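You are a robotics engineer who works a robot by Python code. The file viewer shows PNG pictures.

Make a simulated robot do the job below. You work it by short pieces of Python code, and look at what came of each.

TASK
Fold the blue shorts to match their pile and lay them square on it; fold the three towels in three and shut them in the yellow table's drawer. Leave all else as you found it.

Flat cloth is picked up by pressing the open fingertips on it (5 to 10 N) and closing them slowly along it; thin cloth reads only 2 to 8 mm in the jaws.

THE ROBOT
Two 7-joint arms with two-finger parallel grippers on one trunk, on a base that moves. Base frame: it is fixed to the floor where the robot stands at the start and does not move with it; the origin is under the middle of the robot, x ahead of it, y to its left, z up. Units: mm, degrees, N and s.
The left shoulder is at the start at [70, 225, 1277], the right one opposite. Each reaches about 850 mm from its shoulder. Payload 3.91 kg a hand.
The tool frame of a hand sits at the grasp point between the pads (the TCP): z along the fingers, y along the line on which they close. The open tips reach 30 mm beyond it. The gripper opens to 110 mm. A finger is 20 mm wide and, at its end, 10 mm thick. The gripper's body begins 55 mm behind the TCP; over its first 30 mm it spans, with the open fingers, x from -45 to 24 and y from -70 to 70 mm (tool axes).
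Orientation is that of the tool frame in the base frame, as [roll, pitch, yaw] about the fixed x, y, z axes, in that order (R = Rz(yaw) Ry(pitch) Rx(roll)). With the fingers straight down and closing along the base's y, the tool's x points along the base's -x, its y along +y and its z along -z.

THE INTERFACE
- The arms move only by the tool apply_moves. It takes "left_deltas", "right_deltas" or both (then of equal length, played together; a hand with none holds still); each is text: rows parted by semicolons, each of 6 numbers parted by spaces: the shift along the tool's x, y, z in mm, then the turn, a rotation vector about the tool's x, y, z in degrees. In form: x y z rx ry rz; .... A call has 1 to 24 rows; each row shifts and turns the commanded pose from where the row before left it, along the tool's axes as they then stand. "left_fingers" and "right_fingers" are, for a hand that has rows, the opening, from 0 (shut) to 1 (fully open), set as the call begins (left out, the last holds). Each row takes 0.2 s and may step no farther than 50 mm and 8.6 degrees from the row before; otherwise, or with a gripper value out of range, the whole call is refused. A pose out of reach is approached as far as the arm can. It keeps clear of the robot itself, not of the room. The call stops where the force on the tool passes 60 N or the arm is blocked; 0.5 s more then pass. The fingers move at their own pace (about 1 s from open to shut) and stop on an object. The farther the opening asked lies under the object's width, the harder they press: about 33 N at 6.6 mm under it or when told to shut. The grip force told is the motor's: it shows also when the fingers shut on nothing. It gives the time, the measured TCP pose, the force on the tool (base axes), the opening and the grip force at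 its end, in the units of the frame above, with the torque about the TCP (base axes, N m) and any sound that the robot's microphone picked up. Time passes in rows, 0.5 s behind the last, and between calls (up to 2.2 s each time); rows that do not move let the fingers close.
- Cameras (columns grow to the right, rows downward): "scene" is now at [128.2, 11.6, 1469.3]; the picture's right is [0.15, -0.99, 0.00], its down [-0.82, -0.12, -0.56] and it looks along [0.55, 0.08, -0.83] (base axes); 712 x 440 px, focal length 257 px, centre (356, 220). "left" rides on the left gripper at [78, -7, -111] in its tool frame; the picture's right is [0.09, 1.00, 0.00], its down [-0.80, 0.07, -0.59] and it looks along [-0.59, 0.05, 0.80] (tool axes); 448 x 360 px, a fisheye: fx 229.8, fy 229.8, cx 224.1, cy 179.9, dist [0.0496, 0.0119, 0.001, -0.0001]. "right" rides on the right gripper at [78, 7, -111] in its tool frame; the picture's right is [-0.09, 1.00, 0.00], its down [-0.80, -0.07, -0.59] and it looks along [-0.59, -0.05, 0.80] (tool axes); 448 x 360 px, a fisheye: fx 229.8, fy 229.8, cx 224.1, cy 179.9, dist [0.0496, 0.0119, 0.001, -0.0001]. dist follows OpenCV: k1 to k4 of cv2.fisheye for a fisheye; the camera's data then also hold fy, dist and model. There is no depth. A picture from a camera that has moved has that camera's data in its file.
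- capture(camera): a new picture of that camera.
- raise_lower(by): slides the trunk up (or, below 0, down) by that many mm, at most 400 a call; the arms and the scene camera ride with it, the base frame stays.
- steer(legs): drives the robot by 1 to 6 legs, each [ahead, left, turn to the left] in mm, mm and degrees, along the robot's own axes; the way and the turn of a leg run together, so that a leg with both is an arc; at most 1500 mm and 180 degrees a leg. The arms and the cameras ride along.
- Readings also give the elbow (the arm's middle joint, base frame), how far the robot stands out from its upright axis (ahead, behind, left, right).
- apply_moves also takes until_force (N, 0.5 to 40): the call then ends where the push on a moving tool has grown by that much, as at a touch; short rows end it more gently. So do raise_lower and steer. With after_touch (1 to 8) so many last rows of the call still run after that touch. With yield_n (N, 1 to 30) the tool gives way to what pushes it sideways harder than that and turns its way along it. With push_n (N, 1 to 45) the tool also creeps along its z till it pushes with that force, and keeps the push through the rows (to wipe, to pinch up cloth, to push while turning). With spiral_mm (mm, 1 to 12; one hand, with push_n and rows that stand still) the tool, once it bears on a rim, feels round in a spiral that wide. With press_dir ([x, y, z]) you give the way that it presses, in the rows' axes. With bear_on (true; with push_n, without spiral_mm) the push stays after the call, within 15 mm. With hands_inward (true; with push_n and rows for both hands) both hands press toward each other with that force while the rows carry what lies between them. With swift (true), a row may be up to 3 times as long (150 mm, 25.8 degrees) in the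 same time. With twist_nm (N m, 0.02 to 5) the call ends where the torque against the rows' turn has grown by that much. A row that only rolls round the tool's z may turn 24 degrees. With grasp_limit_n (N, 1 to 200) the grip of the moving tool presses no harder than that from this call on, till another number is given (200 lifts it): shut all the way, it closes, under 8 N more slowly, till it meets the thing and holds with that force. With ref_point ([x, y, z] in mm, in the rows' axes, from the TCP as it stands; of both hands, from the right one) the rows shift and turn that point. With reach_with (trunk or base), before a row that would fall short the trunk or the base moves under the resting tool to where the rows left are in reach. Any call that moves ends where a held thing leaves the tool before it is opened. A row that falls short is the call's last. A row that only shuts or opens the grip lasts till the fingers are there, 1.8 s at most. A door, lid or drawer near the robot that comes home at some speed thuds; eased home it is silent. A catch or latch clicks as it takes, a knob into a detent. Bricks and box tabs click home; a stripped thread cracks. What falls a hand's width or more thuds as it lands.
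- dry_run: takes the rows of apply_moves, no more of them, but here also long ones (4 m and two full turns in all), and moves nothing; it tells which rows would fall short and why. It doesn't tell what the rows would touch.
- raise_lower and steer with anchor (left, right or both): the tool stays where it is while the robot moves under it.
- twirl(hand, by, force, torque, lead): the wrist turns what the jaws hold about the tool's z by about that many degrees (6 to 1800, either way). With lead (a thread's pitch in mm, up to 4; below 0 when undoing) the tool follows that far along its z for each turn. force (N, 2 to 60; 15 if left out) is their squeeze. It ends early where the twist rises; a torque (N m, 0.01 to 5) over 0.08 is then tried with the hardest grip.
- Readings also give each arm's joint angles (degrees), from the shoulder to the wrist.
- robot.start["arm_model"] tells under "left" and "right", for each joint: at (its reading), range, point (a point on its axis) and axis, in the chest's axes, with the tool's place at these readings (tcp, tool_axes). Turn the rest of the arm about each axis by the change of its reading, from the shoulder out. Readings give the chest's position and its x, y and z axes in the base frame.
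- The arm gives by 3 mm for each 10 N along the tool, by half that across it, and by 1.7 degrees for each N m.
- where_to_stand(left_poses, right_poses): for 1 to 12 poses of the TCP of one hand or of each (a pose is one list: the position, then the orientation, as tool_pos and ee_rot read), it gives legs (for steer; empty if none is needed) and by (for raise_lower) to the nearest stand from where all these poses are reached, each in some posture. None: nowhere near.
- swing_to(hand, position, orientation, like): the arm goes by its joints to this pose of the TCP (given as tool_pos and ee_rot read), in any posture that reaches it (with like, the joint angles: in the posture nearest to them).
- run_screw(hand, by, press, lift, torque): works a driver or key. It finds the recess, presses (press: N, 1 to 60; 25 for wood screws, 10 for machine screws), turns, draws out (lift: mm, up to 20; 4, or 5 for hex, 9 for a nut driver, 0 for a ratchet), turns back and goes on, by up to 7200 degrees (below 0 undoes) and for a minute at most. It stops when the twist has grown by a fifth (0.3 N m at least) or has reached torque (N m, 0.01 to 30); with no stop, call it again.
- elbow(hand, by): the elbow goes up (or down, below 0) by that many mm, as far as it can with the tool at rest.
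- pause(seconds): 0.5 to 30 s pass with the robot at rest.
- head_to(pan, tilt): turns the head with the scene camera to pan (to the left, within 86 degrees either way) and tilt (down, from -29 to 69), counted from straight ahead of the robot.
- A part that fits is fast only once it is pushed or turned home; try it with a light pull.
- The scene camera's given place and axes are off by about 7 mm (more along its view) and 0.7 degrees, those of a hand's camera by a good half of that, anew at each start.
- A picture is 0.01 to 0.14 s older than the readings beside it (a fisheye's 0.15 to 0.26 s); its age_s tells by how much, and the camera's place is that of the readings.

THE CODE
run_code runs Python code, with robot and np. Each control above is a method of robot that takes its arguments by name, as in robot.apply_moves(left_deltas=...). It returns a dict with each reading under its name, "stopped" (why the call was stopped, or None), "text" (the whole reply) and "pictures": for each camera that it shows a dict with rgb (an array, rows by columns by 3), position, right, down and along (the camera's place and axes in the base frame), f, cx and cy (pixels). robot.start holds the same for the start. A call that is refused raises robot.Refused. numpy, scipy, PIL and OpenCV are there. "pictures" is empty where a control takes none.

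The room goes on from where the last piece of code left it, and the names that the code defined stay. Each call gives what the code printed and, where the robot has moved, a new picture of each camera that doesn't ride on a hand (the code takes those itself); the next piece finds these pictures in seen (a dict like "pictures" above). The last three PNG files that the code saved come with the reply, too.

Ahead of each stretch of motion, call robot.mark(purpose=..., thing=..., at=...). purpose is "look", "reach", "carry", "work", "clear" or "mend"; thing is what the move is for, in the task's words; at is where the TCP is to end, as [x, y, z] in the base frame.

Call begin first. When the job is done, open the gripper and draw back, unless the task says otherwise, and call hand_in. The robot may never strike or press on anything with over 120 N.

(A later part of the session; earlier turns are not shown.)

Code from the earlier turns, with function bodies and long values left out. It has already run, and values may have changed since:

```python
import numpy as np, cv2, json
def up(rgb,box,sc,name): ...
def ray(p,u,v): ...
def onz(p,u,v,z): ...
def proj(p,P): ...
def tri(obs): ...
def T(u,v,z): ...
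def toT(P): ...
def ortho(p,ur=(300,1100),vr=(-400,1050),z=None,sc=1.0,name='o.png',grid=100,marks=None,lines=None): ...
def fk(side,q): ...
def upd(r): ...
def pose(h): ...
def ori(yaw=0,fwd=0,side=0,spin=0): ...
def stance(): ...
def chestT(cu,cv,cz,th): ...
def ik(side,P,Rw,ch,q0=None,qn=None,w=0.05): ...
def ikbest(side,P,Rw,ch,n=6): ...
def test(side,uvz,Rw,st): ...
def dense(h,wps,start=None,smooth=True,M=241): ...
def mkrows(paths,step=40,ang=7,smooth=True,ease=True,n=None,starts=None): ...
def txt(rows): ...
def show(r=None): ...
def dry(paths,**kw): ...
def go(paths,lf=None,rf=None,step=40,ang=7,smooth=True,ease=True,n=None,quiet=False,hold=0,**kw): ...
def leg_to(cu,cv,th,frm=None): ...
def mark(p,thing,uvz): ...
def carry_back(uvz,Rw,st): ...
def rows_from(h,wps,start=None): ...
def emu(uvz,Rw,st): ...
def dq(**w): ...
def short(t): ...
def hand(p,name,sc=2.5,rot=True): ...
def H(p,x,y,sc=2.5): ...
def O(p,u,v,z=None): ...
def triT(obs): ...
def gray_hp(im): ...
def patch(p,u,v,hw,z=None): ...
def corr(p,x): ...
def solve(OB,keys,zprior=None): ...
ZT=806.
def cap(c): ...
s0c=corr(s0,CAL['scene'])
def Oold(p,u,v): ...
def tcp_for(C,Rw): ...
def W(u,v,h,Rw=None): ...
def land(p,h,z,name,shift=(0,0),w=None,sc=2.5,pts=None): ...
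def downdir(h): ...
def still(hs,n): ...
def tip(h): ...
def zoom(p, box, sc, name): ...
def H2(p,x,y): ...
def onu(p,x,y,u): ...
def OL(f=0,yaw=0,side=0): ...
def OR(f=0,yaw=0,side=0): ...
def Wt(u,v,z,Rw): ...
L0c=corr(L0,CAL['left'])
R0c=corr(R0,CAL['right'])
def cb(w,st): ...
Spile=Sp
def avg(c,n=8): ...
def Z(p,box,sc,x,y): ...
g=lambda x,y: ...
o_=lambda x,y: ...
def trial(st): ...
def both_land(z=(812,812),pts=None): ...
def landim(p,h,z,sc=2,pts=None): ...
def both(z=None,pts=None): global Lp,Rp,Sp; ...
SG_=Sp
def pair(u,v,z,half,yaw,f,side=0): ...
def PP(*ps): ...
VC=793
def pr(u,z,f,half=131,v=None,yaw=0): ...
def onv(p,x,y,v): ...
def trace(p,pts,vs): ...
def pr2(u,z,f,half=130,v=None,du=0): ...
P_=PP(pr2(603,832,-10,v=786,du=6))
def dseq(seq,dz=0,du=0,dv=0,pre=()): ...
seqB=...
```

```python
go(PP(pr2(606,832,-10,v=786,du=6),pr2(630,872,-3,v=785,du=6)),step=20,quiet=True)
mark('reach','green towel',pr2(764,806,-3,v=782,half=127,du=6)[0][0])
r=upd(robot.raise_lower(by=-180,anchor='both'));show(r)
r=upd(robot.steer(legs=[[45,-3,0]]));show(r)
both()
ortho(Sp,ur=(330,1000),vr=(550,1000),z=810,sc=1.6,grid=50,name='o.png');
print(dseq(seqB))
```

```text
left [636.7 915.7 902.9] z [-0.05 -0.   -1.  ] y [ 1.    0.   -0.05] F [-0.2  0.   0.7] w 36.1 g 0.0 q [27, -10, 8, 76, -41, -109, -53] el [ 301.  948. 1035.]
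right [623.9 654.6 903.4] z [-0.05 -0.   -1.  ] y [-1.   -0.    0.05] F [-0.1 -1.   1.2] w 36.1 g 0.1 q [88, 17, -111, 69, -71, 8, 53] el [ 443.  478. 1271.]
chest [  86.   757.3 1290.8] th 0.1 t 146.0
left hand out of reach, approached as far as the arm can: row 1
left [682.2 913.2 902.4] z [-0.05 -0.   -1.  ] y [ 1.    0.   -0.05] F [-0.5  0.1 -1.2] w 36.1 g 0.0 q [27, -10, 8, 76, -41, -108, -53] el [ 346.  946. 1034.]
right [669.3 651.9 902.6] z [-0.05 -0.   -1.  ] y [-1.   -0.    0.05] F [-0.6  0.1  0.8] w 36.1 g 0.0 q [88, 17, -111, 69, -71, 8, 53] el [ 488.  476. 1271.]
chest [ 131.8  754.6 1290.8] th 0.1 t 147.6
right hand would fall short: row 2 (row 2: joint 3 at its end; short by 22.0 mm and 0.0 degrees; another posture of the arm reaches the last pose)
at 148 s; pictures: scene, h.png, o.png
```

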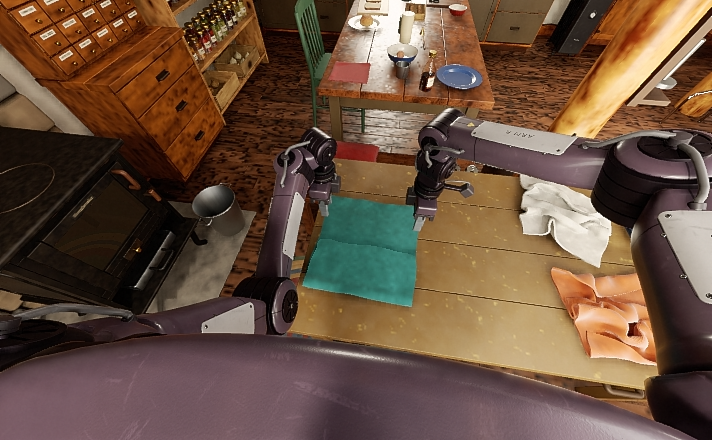

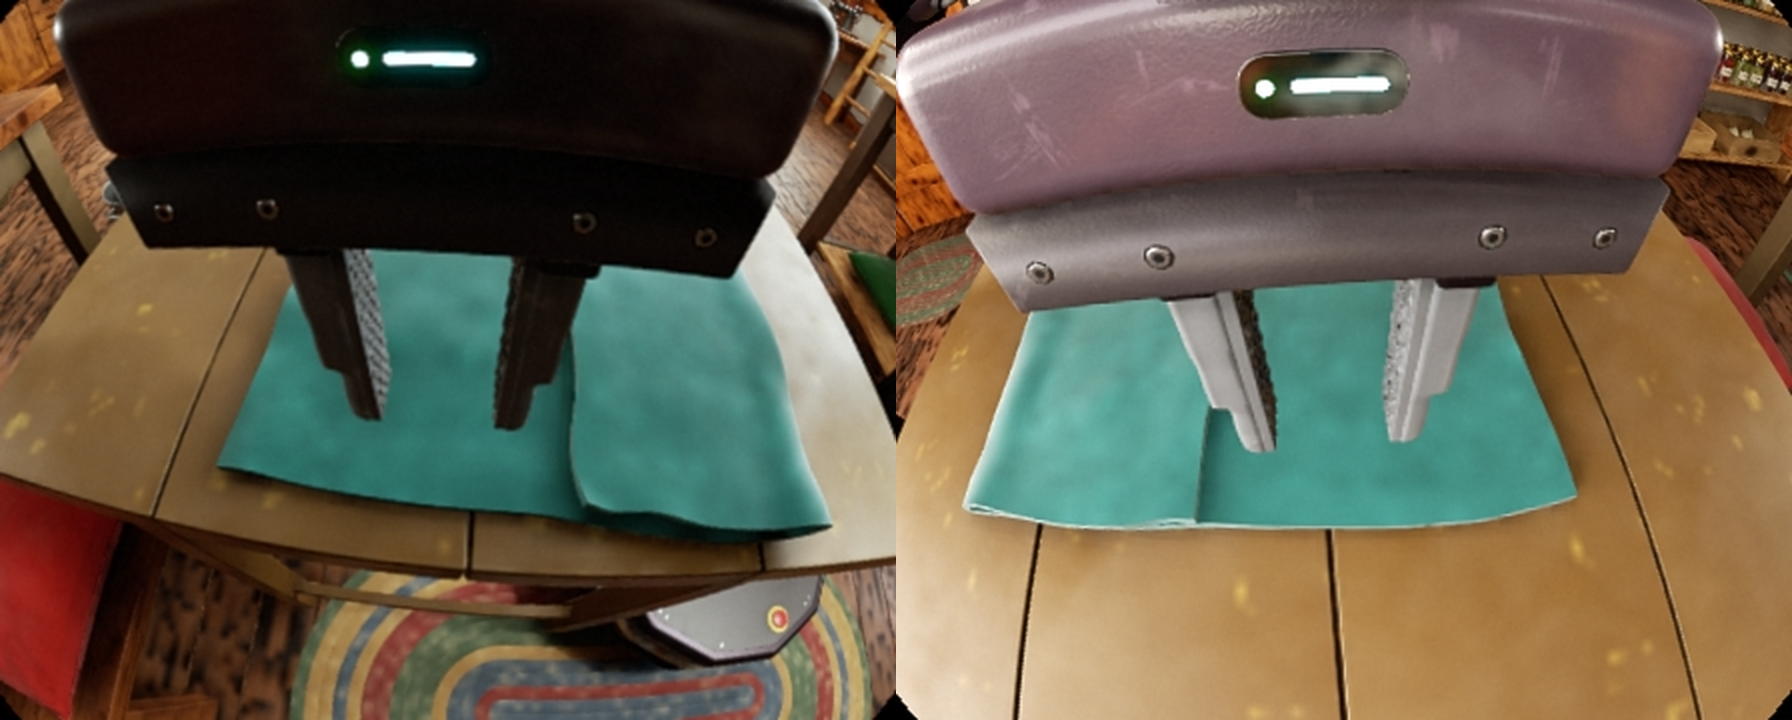

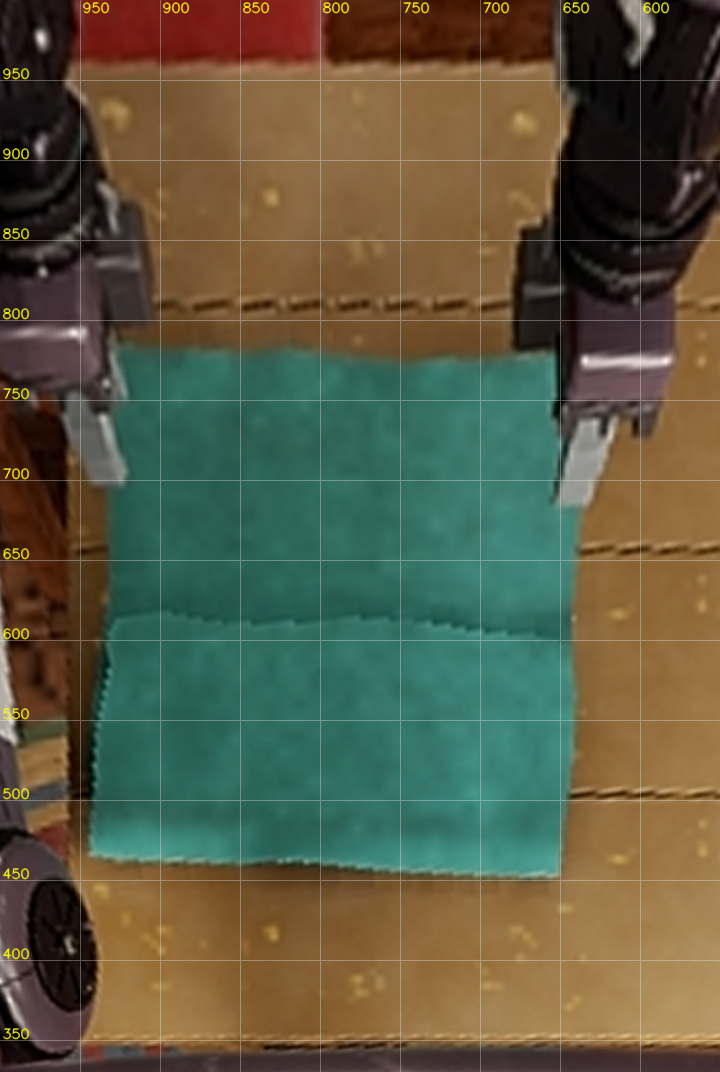

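```python
print(toT(onz(*H2(Lp,218,466),809)).round(1),toT(onz(*H2(Rp,1577-896,496),809)).round(1))
print('fold',toT(onz(*H2(Lp,831,526),812)).round(1),toT(onz(*H2(Rp,963-896,509),812)).round(1))
print('Aedge',toT(onz(*H2(Lp,588,505),816)).round(1),toT(onz(*H2(Rp,1197-896,521),812)).round(1))
for f in (-3,0):
    P_={'left':[Wt(760,909,850,OL(f)),Wt(770,907,805,OL(f))],'right':[Wt(750,654,850,OR(f)),Wt(760,654,805,OR(f))]}
    d=dry(P_,step=25)
```

```text
[789.5 924.4 809. ] [777.8 634.1 809. ]
fold [456.8 934.8 812. ] [444.5 649.2 812. ]
Aedge [609.5 924.8 816. ] [594.3 642.7 812. ]
dry 7 right hand would fall short: row 6, 7 (row 6: joint 3 at its end (1 is at the shoulder); short by 11.0 mm and 0.0 degrees; another posture of the arm reaches the last pose; with reach_with the robot looks for a place from which the rows are in reach)
dry 7 every row is in reach
at 148 s; pictures: scene
```

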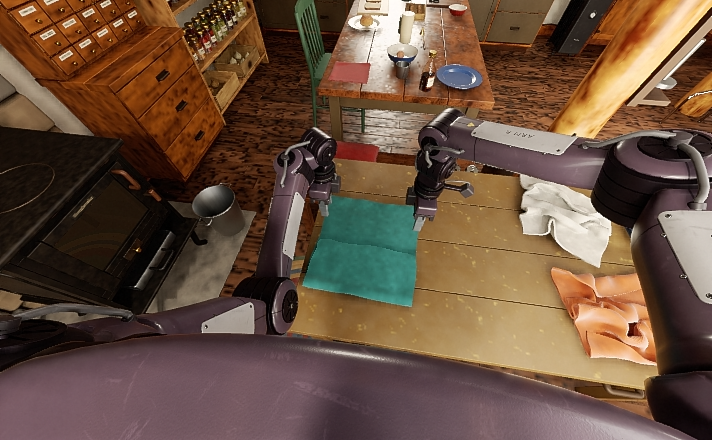

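```python
P_={'left':[Wt(760,909,850,OL(0)),Wt(771,908,809,OL(0))],'right':[Wt(750,654,850,OR(0)),Wt(761,654,809,OR(0))]}
go(P_,step=25,quiet=True)
r=upd(robot.apply_moves(**still(['left','right'],5),push_n=6));show(r);print(tip('left'),tip('right'))
both()
```

```text
left [771.7 908.7 833.4] z [-0.01 -0.   -1.  ] y [ 1.    0.   -0.01] F [-0.7 -0.4  6.1] w 36.1 g 0.5 q [48, -2, -7, 33, -28, -79, -56] el [ 430.  985. 1104.]
right [761.9 654.7 833.6] z [-0.  0. -1.] y [-1. -0.  0.] F [0.7 0.  3.5] w 36.1 g 0.5 q [74, -11, -146, 14, -53, 42, 49] el [ 472.  615. 1195.]
chest [ 130.4  755.4 1290.9] th 0.1 t 150.9
left joints allow a turn about the tool's z of: [140.0, -300.0] | right joints allow a turn about the tool's z of: [120.0, -220.0]
[771.53343956 908.73445328 803.40041123] [761.84095648 654.72157241 803.60009139]
at 151 s; pictures: scene, h.png
```

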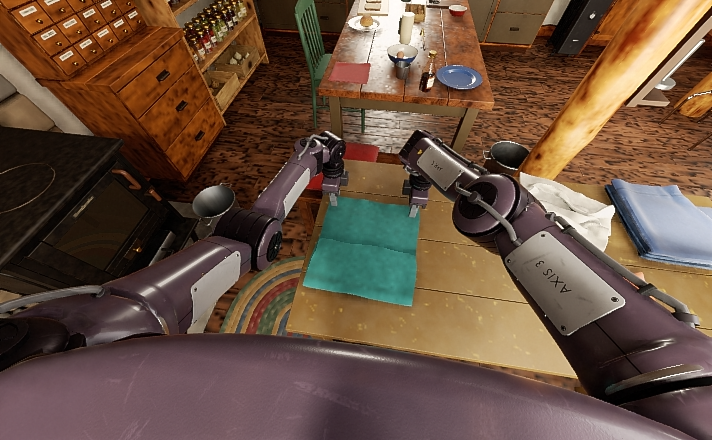

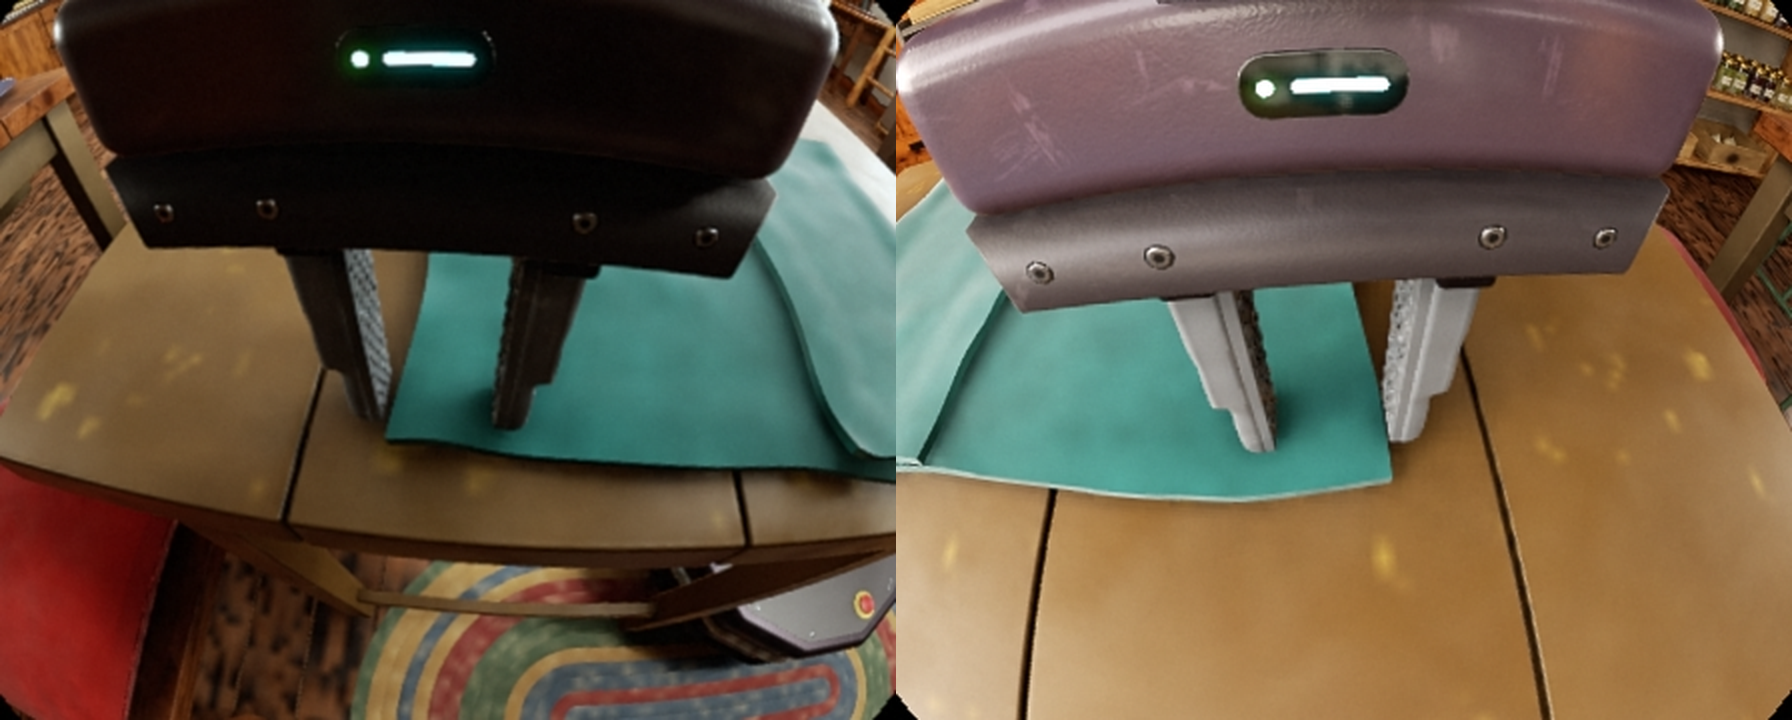

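```python
mark('work','green towel',pr2(510,828,40,v=793)[0][0])
r=upd(robot.apply_moves(**still(['left','right'],3),left_fingers=0,right_fingers=0,push_n=6,grasp_limit_n=15));show(r);print(tip('left'),tip('right'))
both()
ortho(Sp,ur=(330,1000),vr=(550,1000),z=810,sc=1.6,grid=50,name='o.png');
```

```text
left [771.3 908.6 834.2] z [-0.01  0.   -1.  ] y [ 1.    0.   -0.01] F [-2.3 -0.5  6.2] w 4.6 g 17.0 q [48, -2, -8, 32, -28, -79, -56] el [ 431.  984. 1104.]
right [761.5 654.8 833.1] z [-0. -0. -1.] y [-1. -0.  0.] F [-1.3 -0.1  7. ] w 4.6 g 16.8 q [74, -12, -147, 14, -52, 43, 50] el [ 472.  617. 1194.]
chest [ 129.5  755.5 1290.8] th 0.1 t 154.2
left joints allow a turn about the tool's z of: [130.0, -300.0] | right joints allow a turn about the tool's z of: [120.0, -220.0]
[771.11020602 908.64198855 804.20045692] [761.45805543 654.71707703 803.10022846]
at 154 s; pictures: scene, h.png, o.png
```

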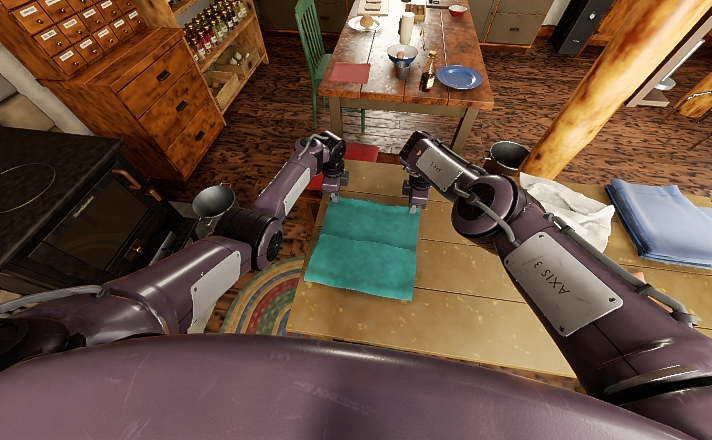

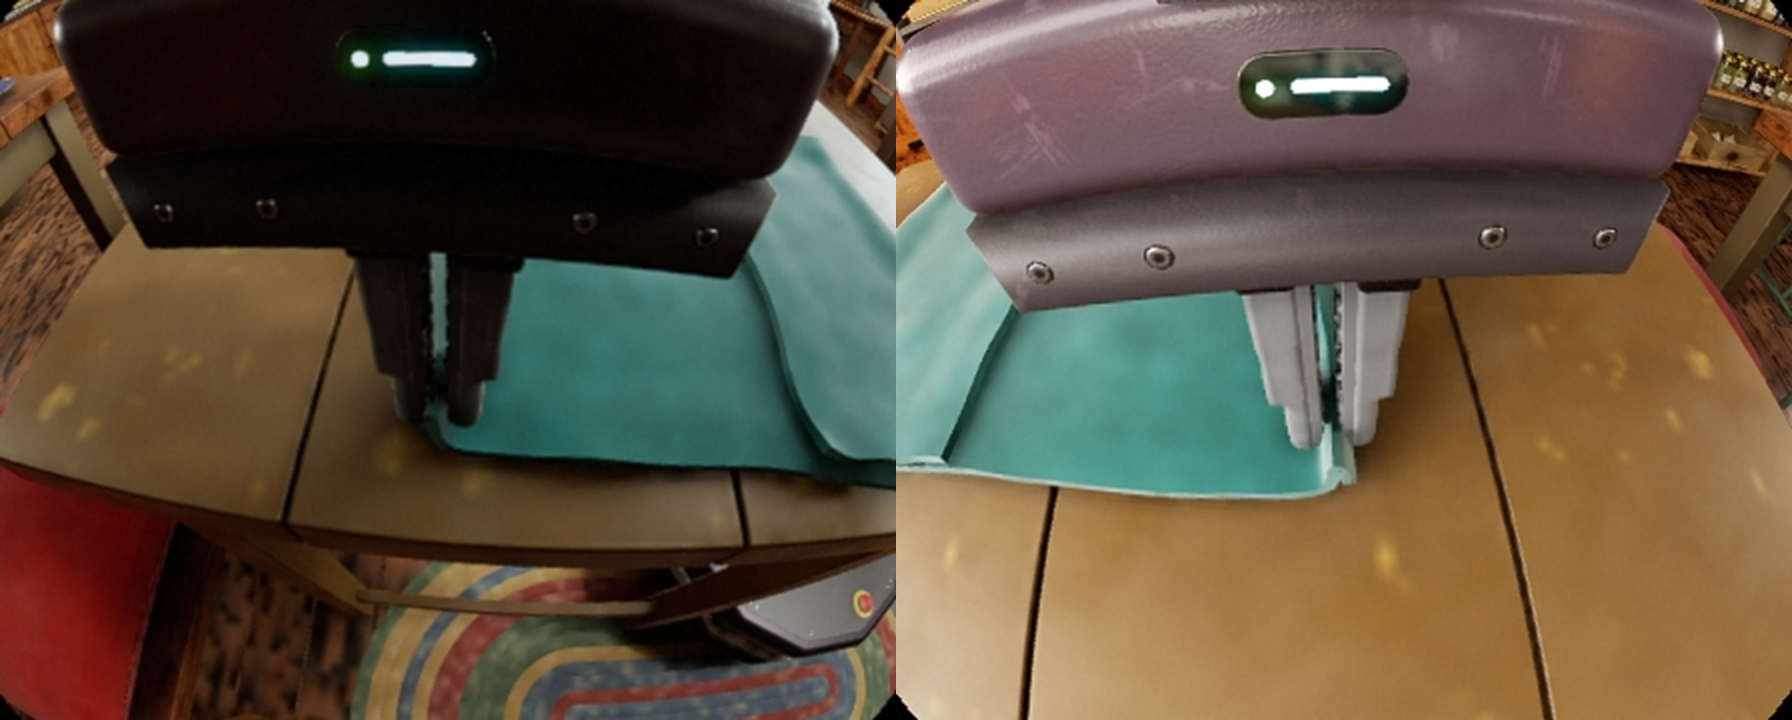

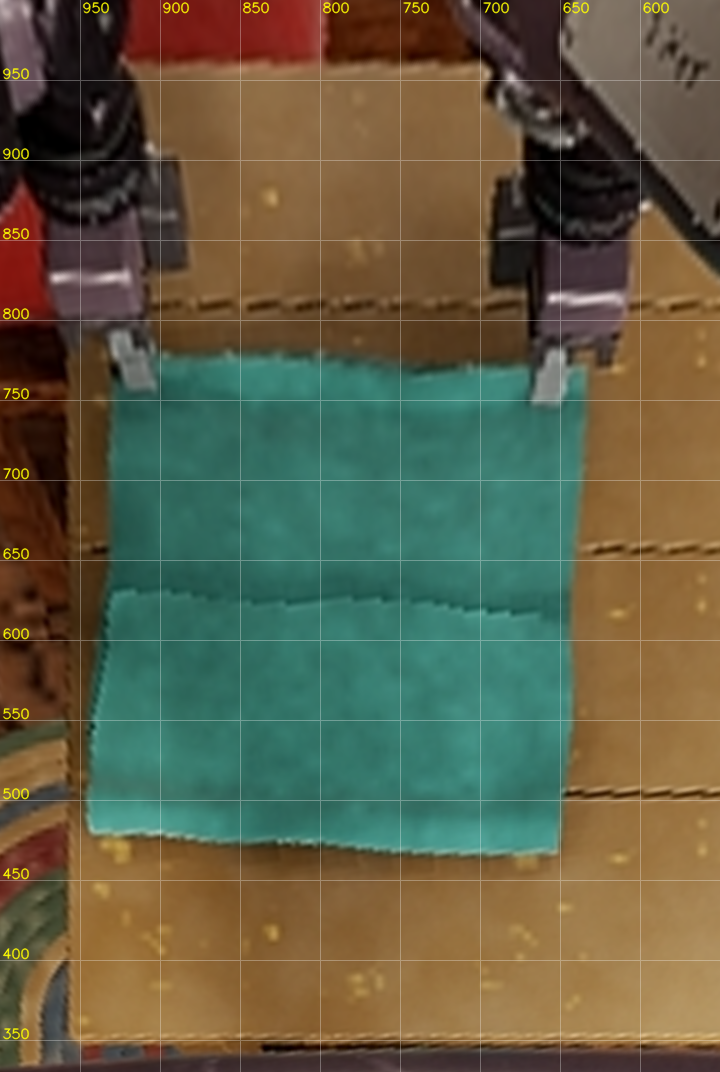

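```python
def pr3(u,h,f,v,half=127,du=6): return pr2(u,ZT+h,f,half=half,v=v,du=du)
P_=PP(pr3(762,15,0,782),pr3(735,55,4,784),pr3(690,92,10,787),pr3(635,108,18,790),pr3(580,85,27,793),pr3(535,45,35,796),pr3(508,20,40,797.5))
d=dry(P_,step=26)
if 'every row' in d['text']: go(P_,step=26)
both()
ortho(Sp,ur=(330,1000),vr=(550,1000),z=816,sc=1.6,grid=50,name='o.png');
```

```text
dry 15 every row is in reach
left [492.7 924.7 845.6] z [ 0.64 -0.   -0.76] y [ 0.76 -0.    0.64] F [ 0.9 -0.8  0.5] w 4.6 g 17.1 q [10, 56, -76, 122, 36, -57, -40] el [ 230. 1232. 1109.]
right [481.4 670.3 846.3] z [ 0.65  0.01 -0.76] y [-0.76  0.   -0.65] F [ 0.2 -0.1 -1.2] w 4.6 g 16.3 q [74, 22, -128, 118, -57, -72, 91] el [ 466.  445. 1201.]
chest [ 128.4  755.9 1290. ] th 0.1 t 157.7
left joints allow a turn about the tool's z of: [210.0, -260.0] | right joints allow a turn about the tool's z of: [280.0, -290.0]
at 158 s; pictures: scene, h.png, o.png
```

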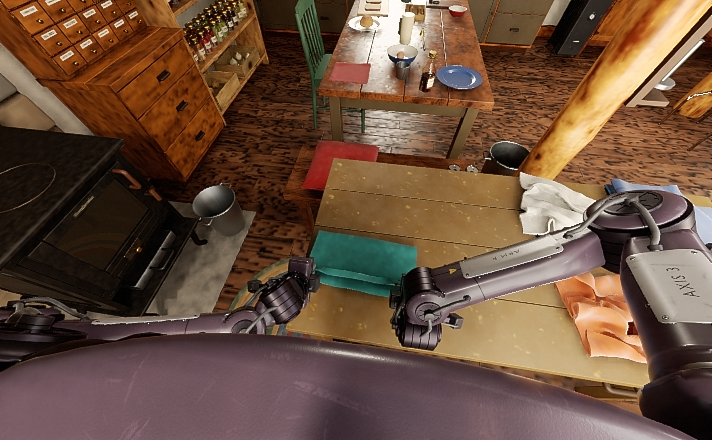

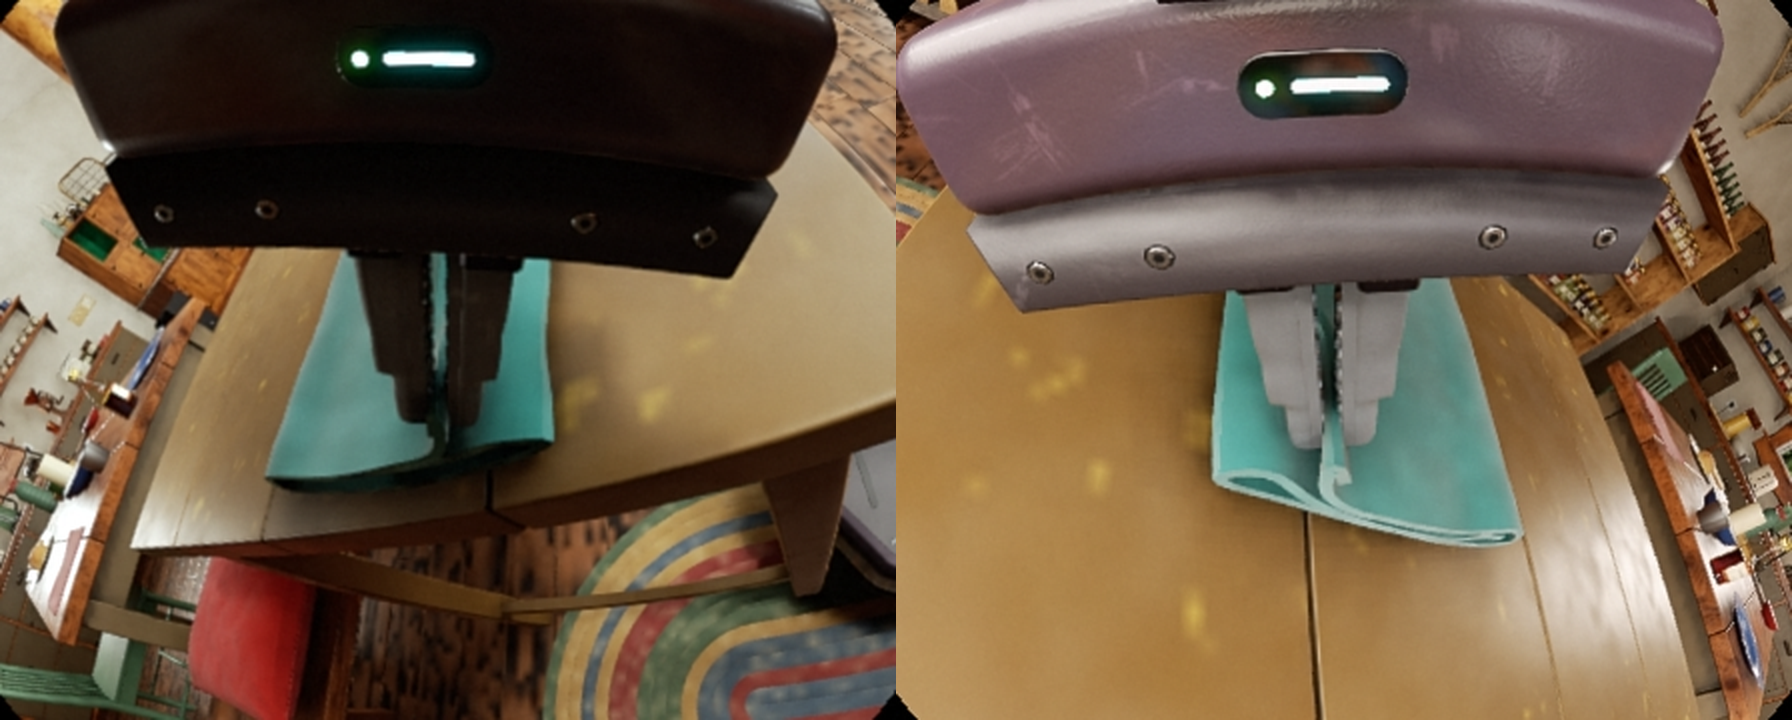

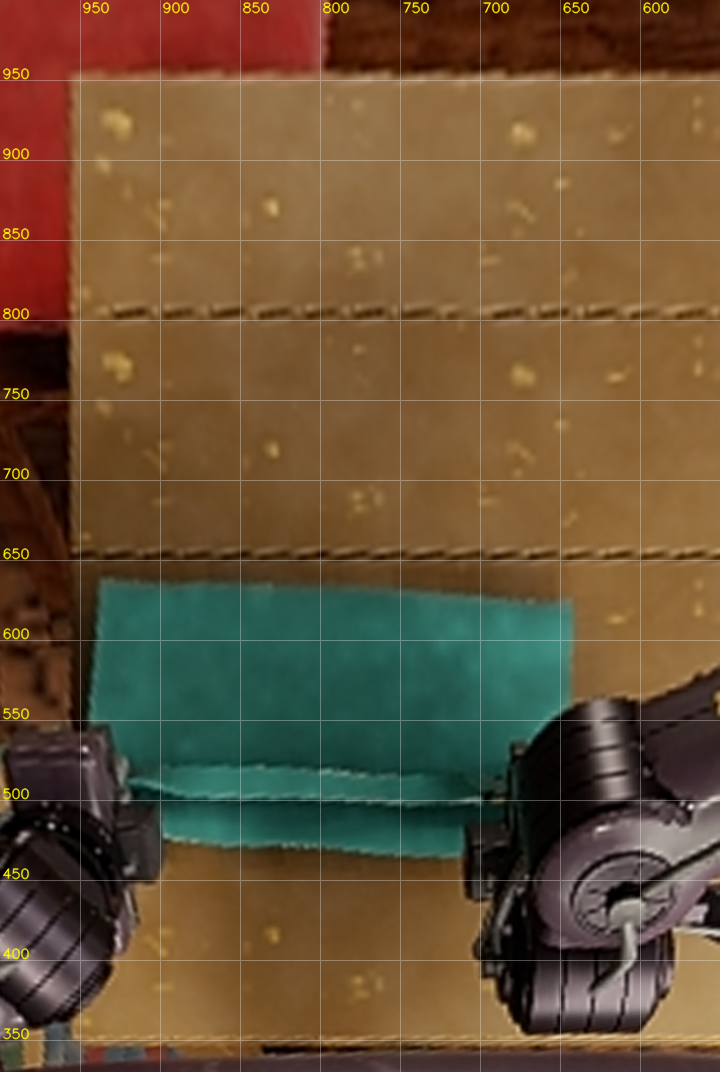

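```python
mark('clear','green towel',pr3(460,70,20,797)[0][0])
go(PP(pr3(506,24,36,797.5)),lf=28/110,rf=28/110,n=3,quiet=True)
go(PP(pr3(480,22,20,797.5),pr3(455,24,15,797.5)),step=18)
both()
ortho(Sp,ur=(330,1000),vr=(550,1000),z=816,sc=1.6,grid=50,name='o.png');
```

```text
left [456.4 924.9 859. ] z [ 0.26 -0.   -0.97] y [ 0.97 -0.    0.26] F [ 2.  -0.2  0.9] w 27.6 g 0.1 q [-23, 12, -5, 125, -59, -81, -20] el [  98. 1056. 1012.]
right [441.  670.3 858.6] z [ 0.26 -0.01 -0.97] y [-0.97  0.   -0.26] F [ 0.2 -0.4 -0.5] w 27.6 g 0.0 q [79, 26, -119, 121, -67, -41, 94] el [ 466.  430. 1226.]
chest [ 128.2  755.5 1291. ] th 0.1 t 160.7
left joints allow a turn about the tool's z of: [170.0, -300.0] | right joints allow a turn about the tool's z of: [90.0, -280.0]
at 161 s; pictures: scene, h.png, o.png
```

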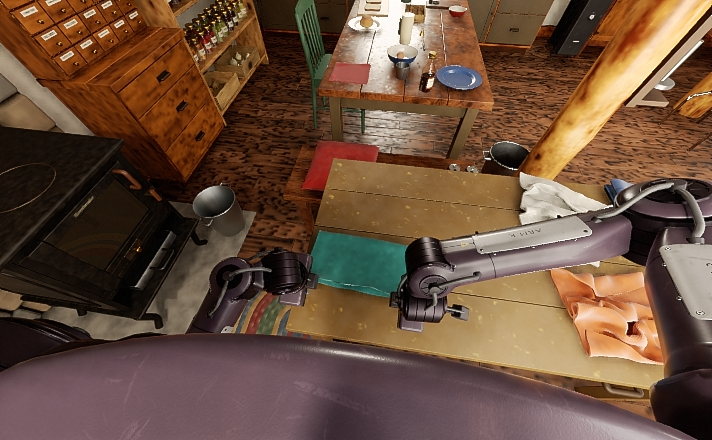

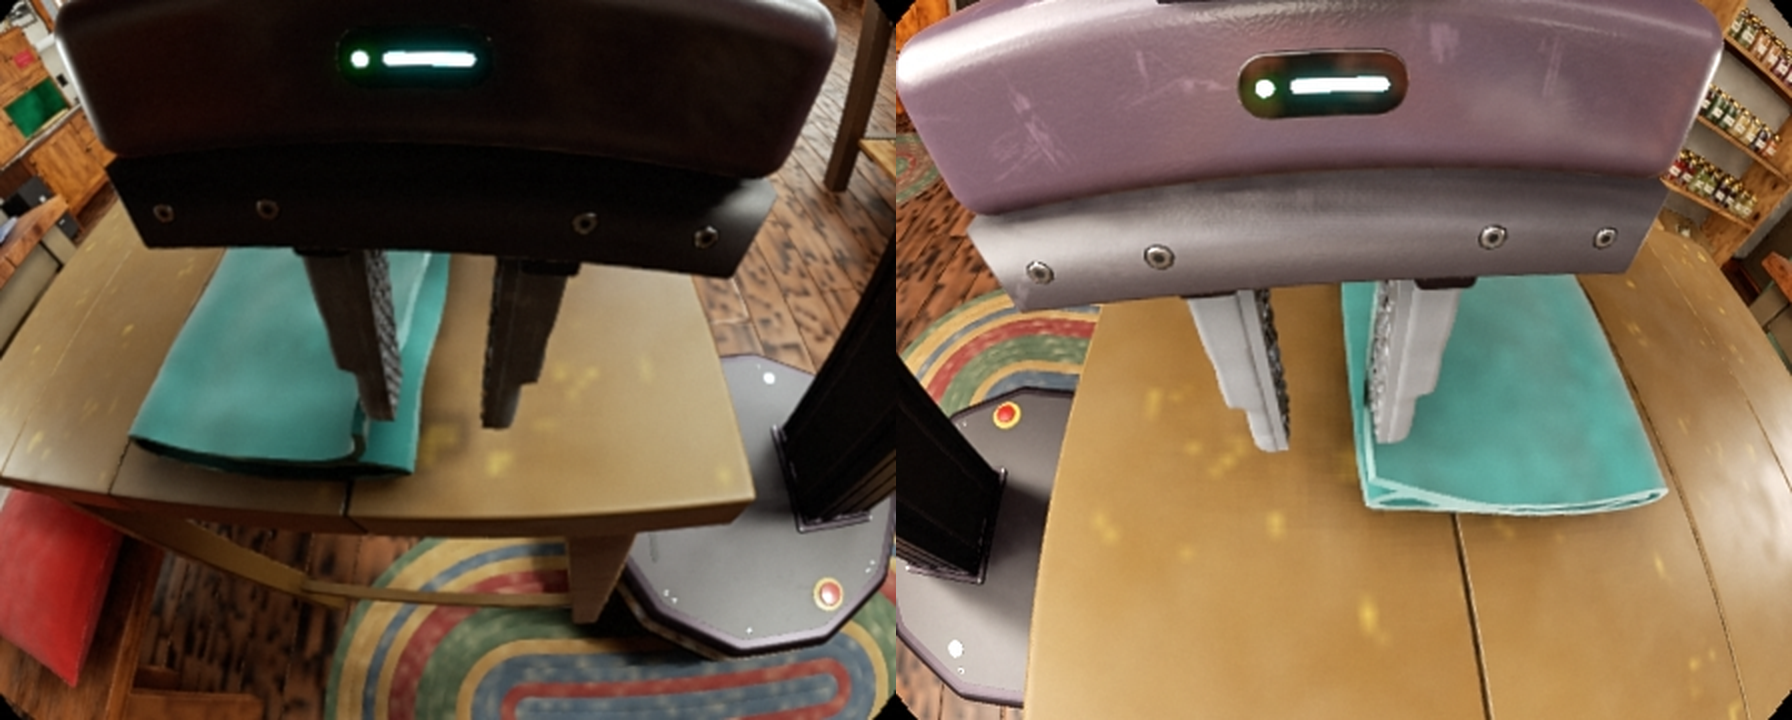

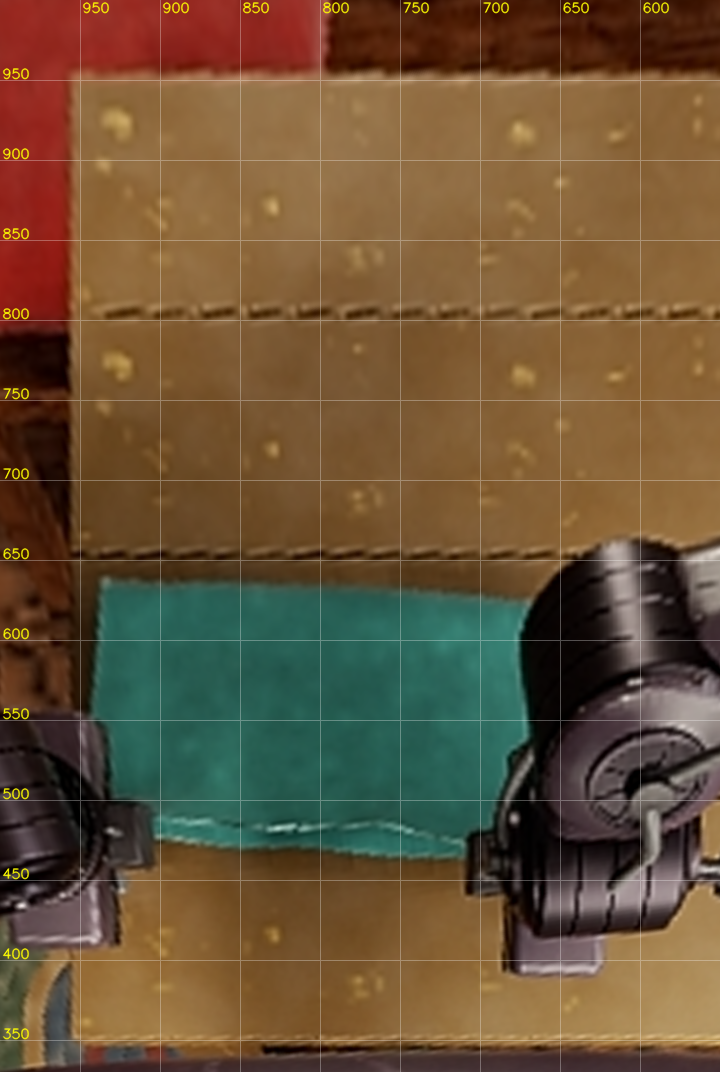

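```python
La=avg('left'); g_=np.clip((La['rgb']/255.)**0.6*255,0,255).astype(np.uint8); zoom(dict(rgb=g_),(250,350,470,510),10,'l.png')
print('plate top -y',triT([(L0c,70+142/8,120+418/8),(R0c,290+140/8,90+441/8)]))
print('plate top +y',triT([(L0c,70+748/8,120+385/8),(R0c,290+702/8,90+352/8)]))
print('plate bot +y',triT([(L0c,70+790/8,120+270/8),(R0c,290+650/8,90+305/8)]))
print('bar corner -y',triT([(L0c,70+205/8,120+235/8),(R0c,290+175/8,90+265/8),(s0c,290+630/12,265+455/12)]))
print('bar corner +y',triT([(L0c,70+660/8,120+205/8),(R0c,290+605/8,90+198/8),(s0c,290+328/12,265+452/12)]))
print('front top-left',[onu(L0c,803/2,370/2,u).round() for u in (360,370,380)],'bot-left',[onu(L0c,706/2,268/2,u).round() for u in (360,370,380)])
print('column',[toT(onz(*H2(Lp,x,y),z)).round() for x,y in[(778,428),(800,527),(870,517)] for z in (250,)])
up(Spile['rgb'],(230,310,440,360),7,'a.png')
up(SG_['rgb'],(280,230,430,350),8,'b.png')
```

```text
plate top -y (array([372. ,  22.2, 694. ]), [0.8, 0.8])
plate top +y (array([371.6, 120.7, 695.1]), [0.6, 0.6])
plate bot +y (array([370. , 122.6, 673.4]), [2.7, 2.7])
bar corner -y (array([350.3,  32.9, 677.7]), [1.2, 0.6, 1.6])
bar corner +y (array([349.2, 108.5, 680.4]), [2.0, 0.8, 1.2])
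front top-left [array([360., 355., 757.]), array([370., 369., 745.]), array([380., 383., 733.])] bot-left [array([360., 355., 648.]), array([370., 368., 626.]), array([380., 382., 605.])]
column [array([ 55., 663., 250.]), array([ 62., 837., 250.]), array([-67., 840., 250.])]
at 161 s; pictures: l.png, a.png, b.png
```

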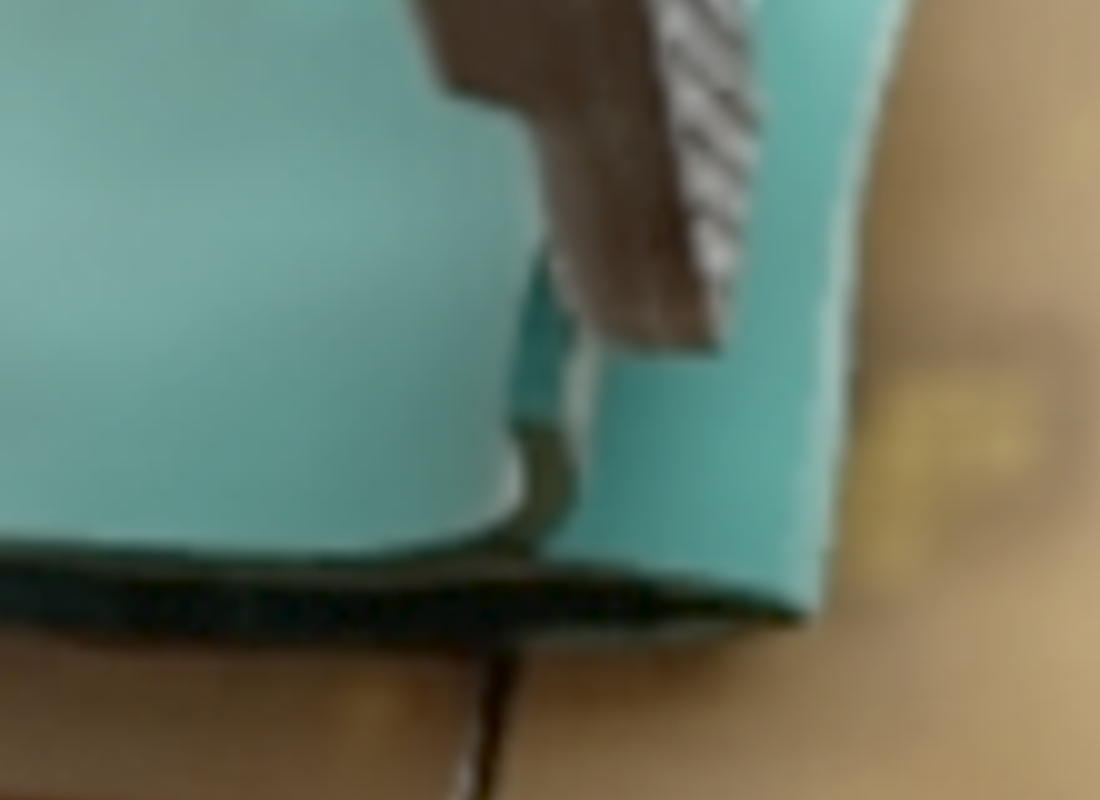

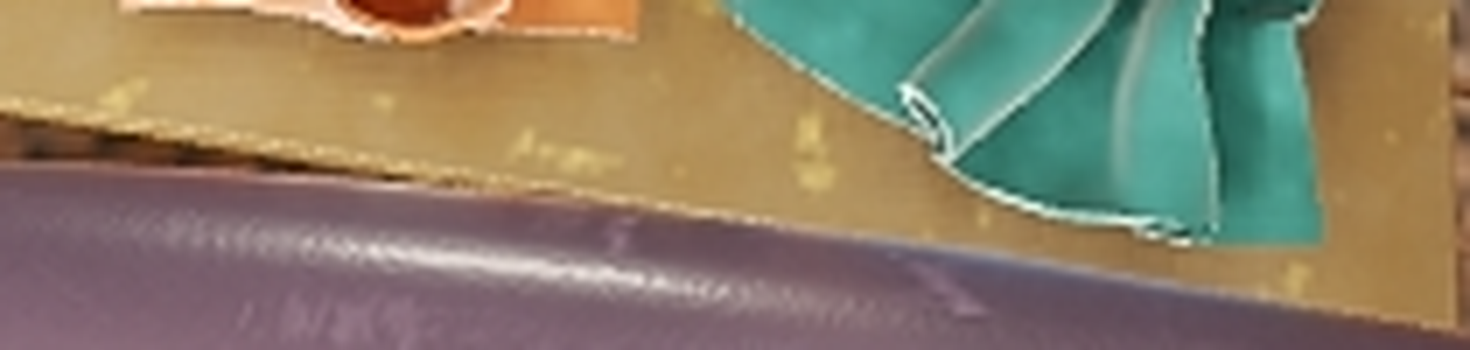

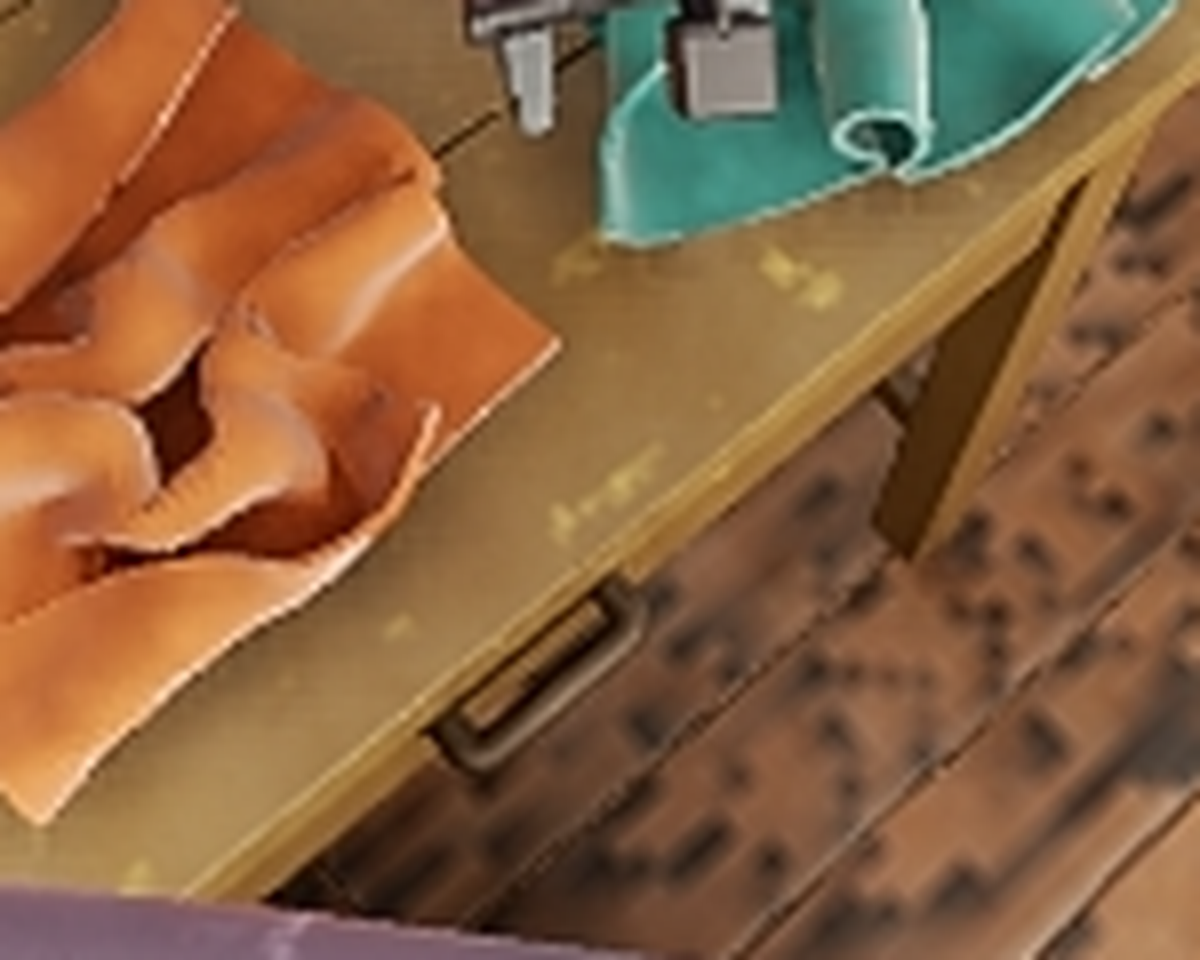

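```python
def Wc(u,v,z,Rw): return ((u,v,z),Rw)
for st in [(-150,300,1291,0),(-130,300,1291,0),(-150,300,1220,0),(-190,300,1200,0)]:
  for f in (75,85):
    Rh=OR(f)
    wr=[emu(*Wc(200,130,780,OR(50)),st),emu(*Wt(300,72,683,Rh),st),emu(*Wt(364,72,679,Rh),st),emu(*Wt(200,72,679,Rh),st),emu(*Wt(0,72,679,Rh),st),emu(*Wt(-50,72,700,Rh),st),emu(*Wt(50,72,850,OR(45)),st),emu(*Wt(250,200,900,OR(10)),st)]
    print(st,f,short(dq(right=wr)['text']))
```

```text
(-150, 300, 1291, 0) 75 every row is in reach
(-150, 300, 1291, 0) 85 right hand would fall short: row 4, 5, 6, 7, 8 (row 4: joint 3, 5 at its end; short by 18.0 mm and 0.0 degrees; another posture of the arm reaches the last pose)
(-130, 300, 1291, 0) 75 right hand would fall short: row 1 (row 1: joint 3 at its end; short by 44.0 mm and 13.0 degrees; another posture of the arm reaches the last pose)
(-130, 300, 1291, 0) 85 right hand would fall short: row 1, 8 (row 1: joint 3 at its end; short by 44.0 mm and 13.0 degrees; another posture of the arm reaches the last pose)
(-150, 300, 1220, 0) 75 right hand would fall short: row 1, 7, 8 (row 1: joint 3 at its end; short by 31.0 mm and 12.0 degrees; another posture of the arm reaches the last pose)
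(-150, 300, 1220, 0) 85 right hand would fall short: row 1, 7, 8 (row 1: joint 3 at its end; short by 31.0 mm and 12.0 degrees; another posture of the arm reaches the last pose)
(-190, 300, 1200, 0) 75 right hand would fall short: row 7, 8 (row 7: joint 4 at its end; short by 35.0 mm and 5.0 degrees; another posture of the arm reaches the last pose)
(-190, 300, 1200, 0) 85 right hand would fall short: row 7, 8 (row 7: joint 4, 5 at its end; short by 30.0 mm and 6.0 degrees; another posture of the arm reaches the last pose)
at 161 s; pictures: scene
```

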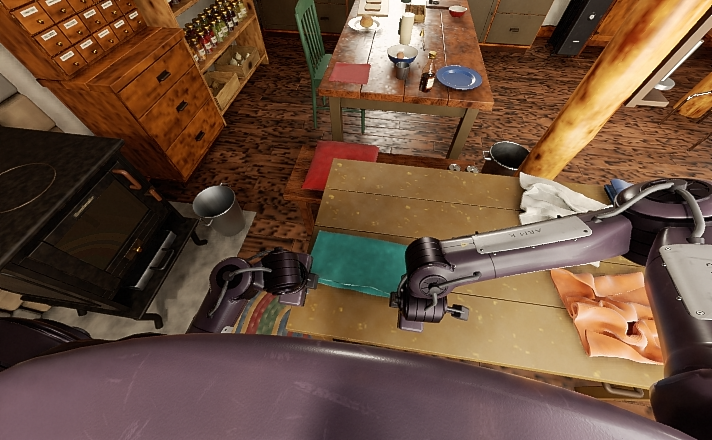

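```python
mark('reach','drawer',Wt(364,72,679,OR(78))[0])
r=upd(robot.steer(legs=[leg_to(-160,295,0)]));show(r)
both()
Rh=OR(78)
P_={'right':[Wt(215,130,760,OR(50)),Wt(300,72,686,Rh)]}
d=dry(P_)
wr=[(T(*w[0]),w[1]) for w in mk] if False else None
P2={'right':[Wt(215,130,760,OR(50)),Wt(300,72,686,Rh),Wt(364,72,679,Rh),Wt(10,72,679,Rh)]}
d=dry(P2,step=48,ang=8.4)
```

```text
left [168.6 470.9 858.4] z [ 0.26 -0.   -0.97] y [ 0.97 -0.    0.26] F [ 1.4  0.4 -0.2] w 27.6 g 0.1 q [-22, 13, -7, 125, -58, -83, -19] el [-185.  603. 1011.]
right [152.3 216.4 857.8] z [ 0.26 -0.01 -0.97] y [-0.97  0.   -0.26] F [ 0.  -0.6 -0.2] w 27.6 g 0.1 q [79, 28, -120, 122, -65, -41, 91] el [ 173.  -36. 1229.]
chest [-160.1  314.5 1289.6] th 0.0 t 164.3
dry 11 every row is in reach
Traceback (most recent call last):
  File "code71", line 10, in <module>
    d=dry(P2,step=48,ang=8.4)
  File "code8", line 46, in dry
    assert N<=24,N
           ^^^^^
AssertionError: 40
at 164 s; pictures: scene, h.png
```

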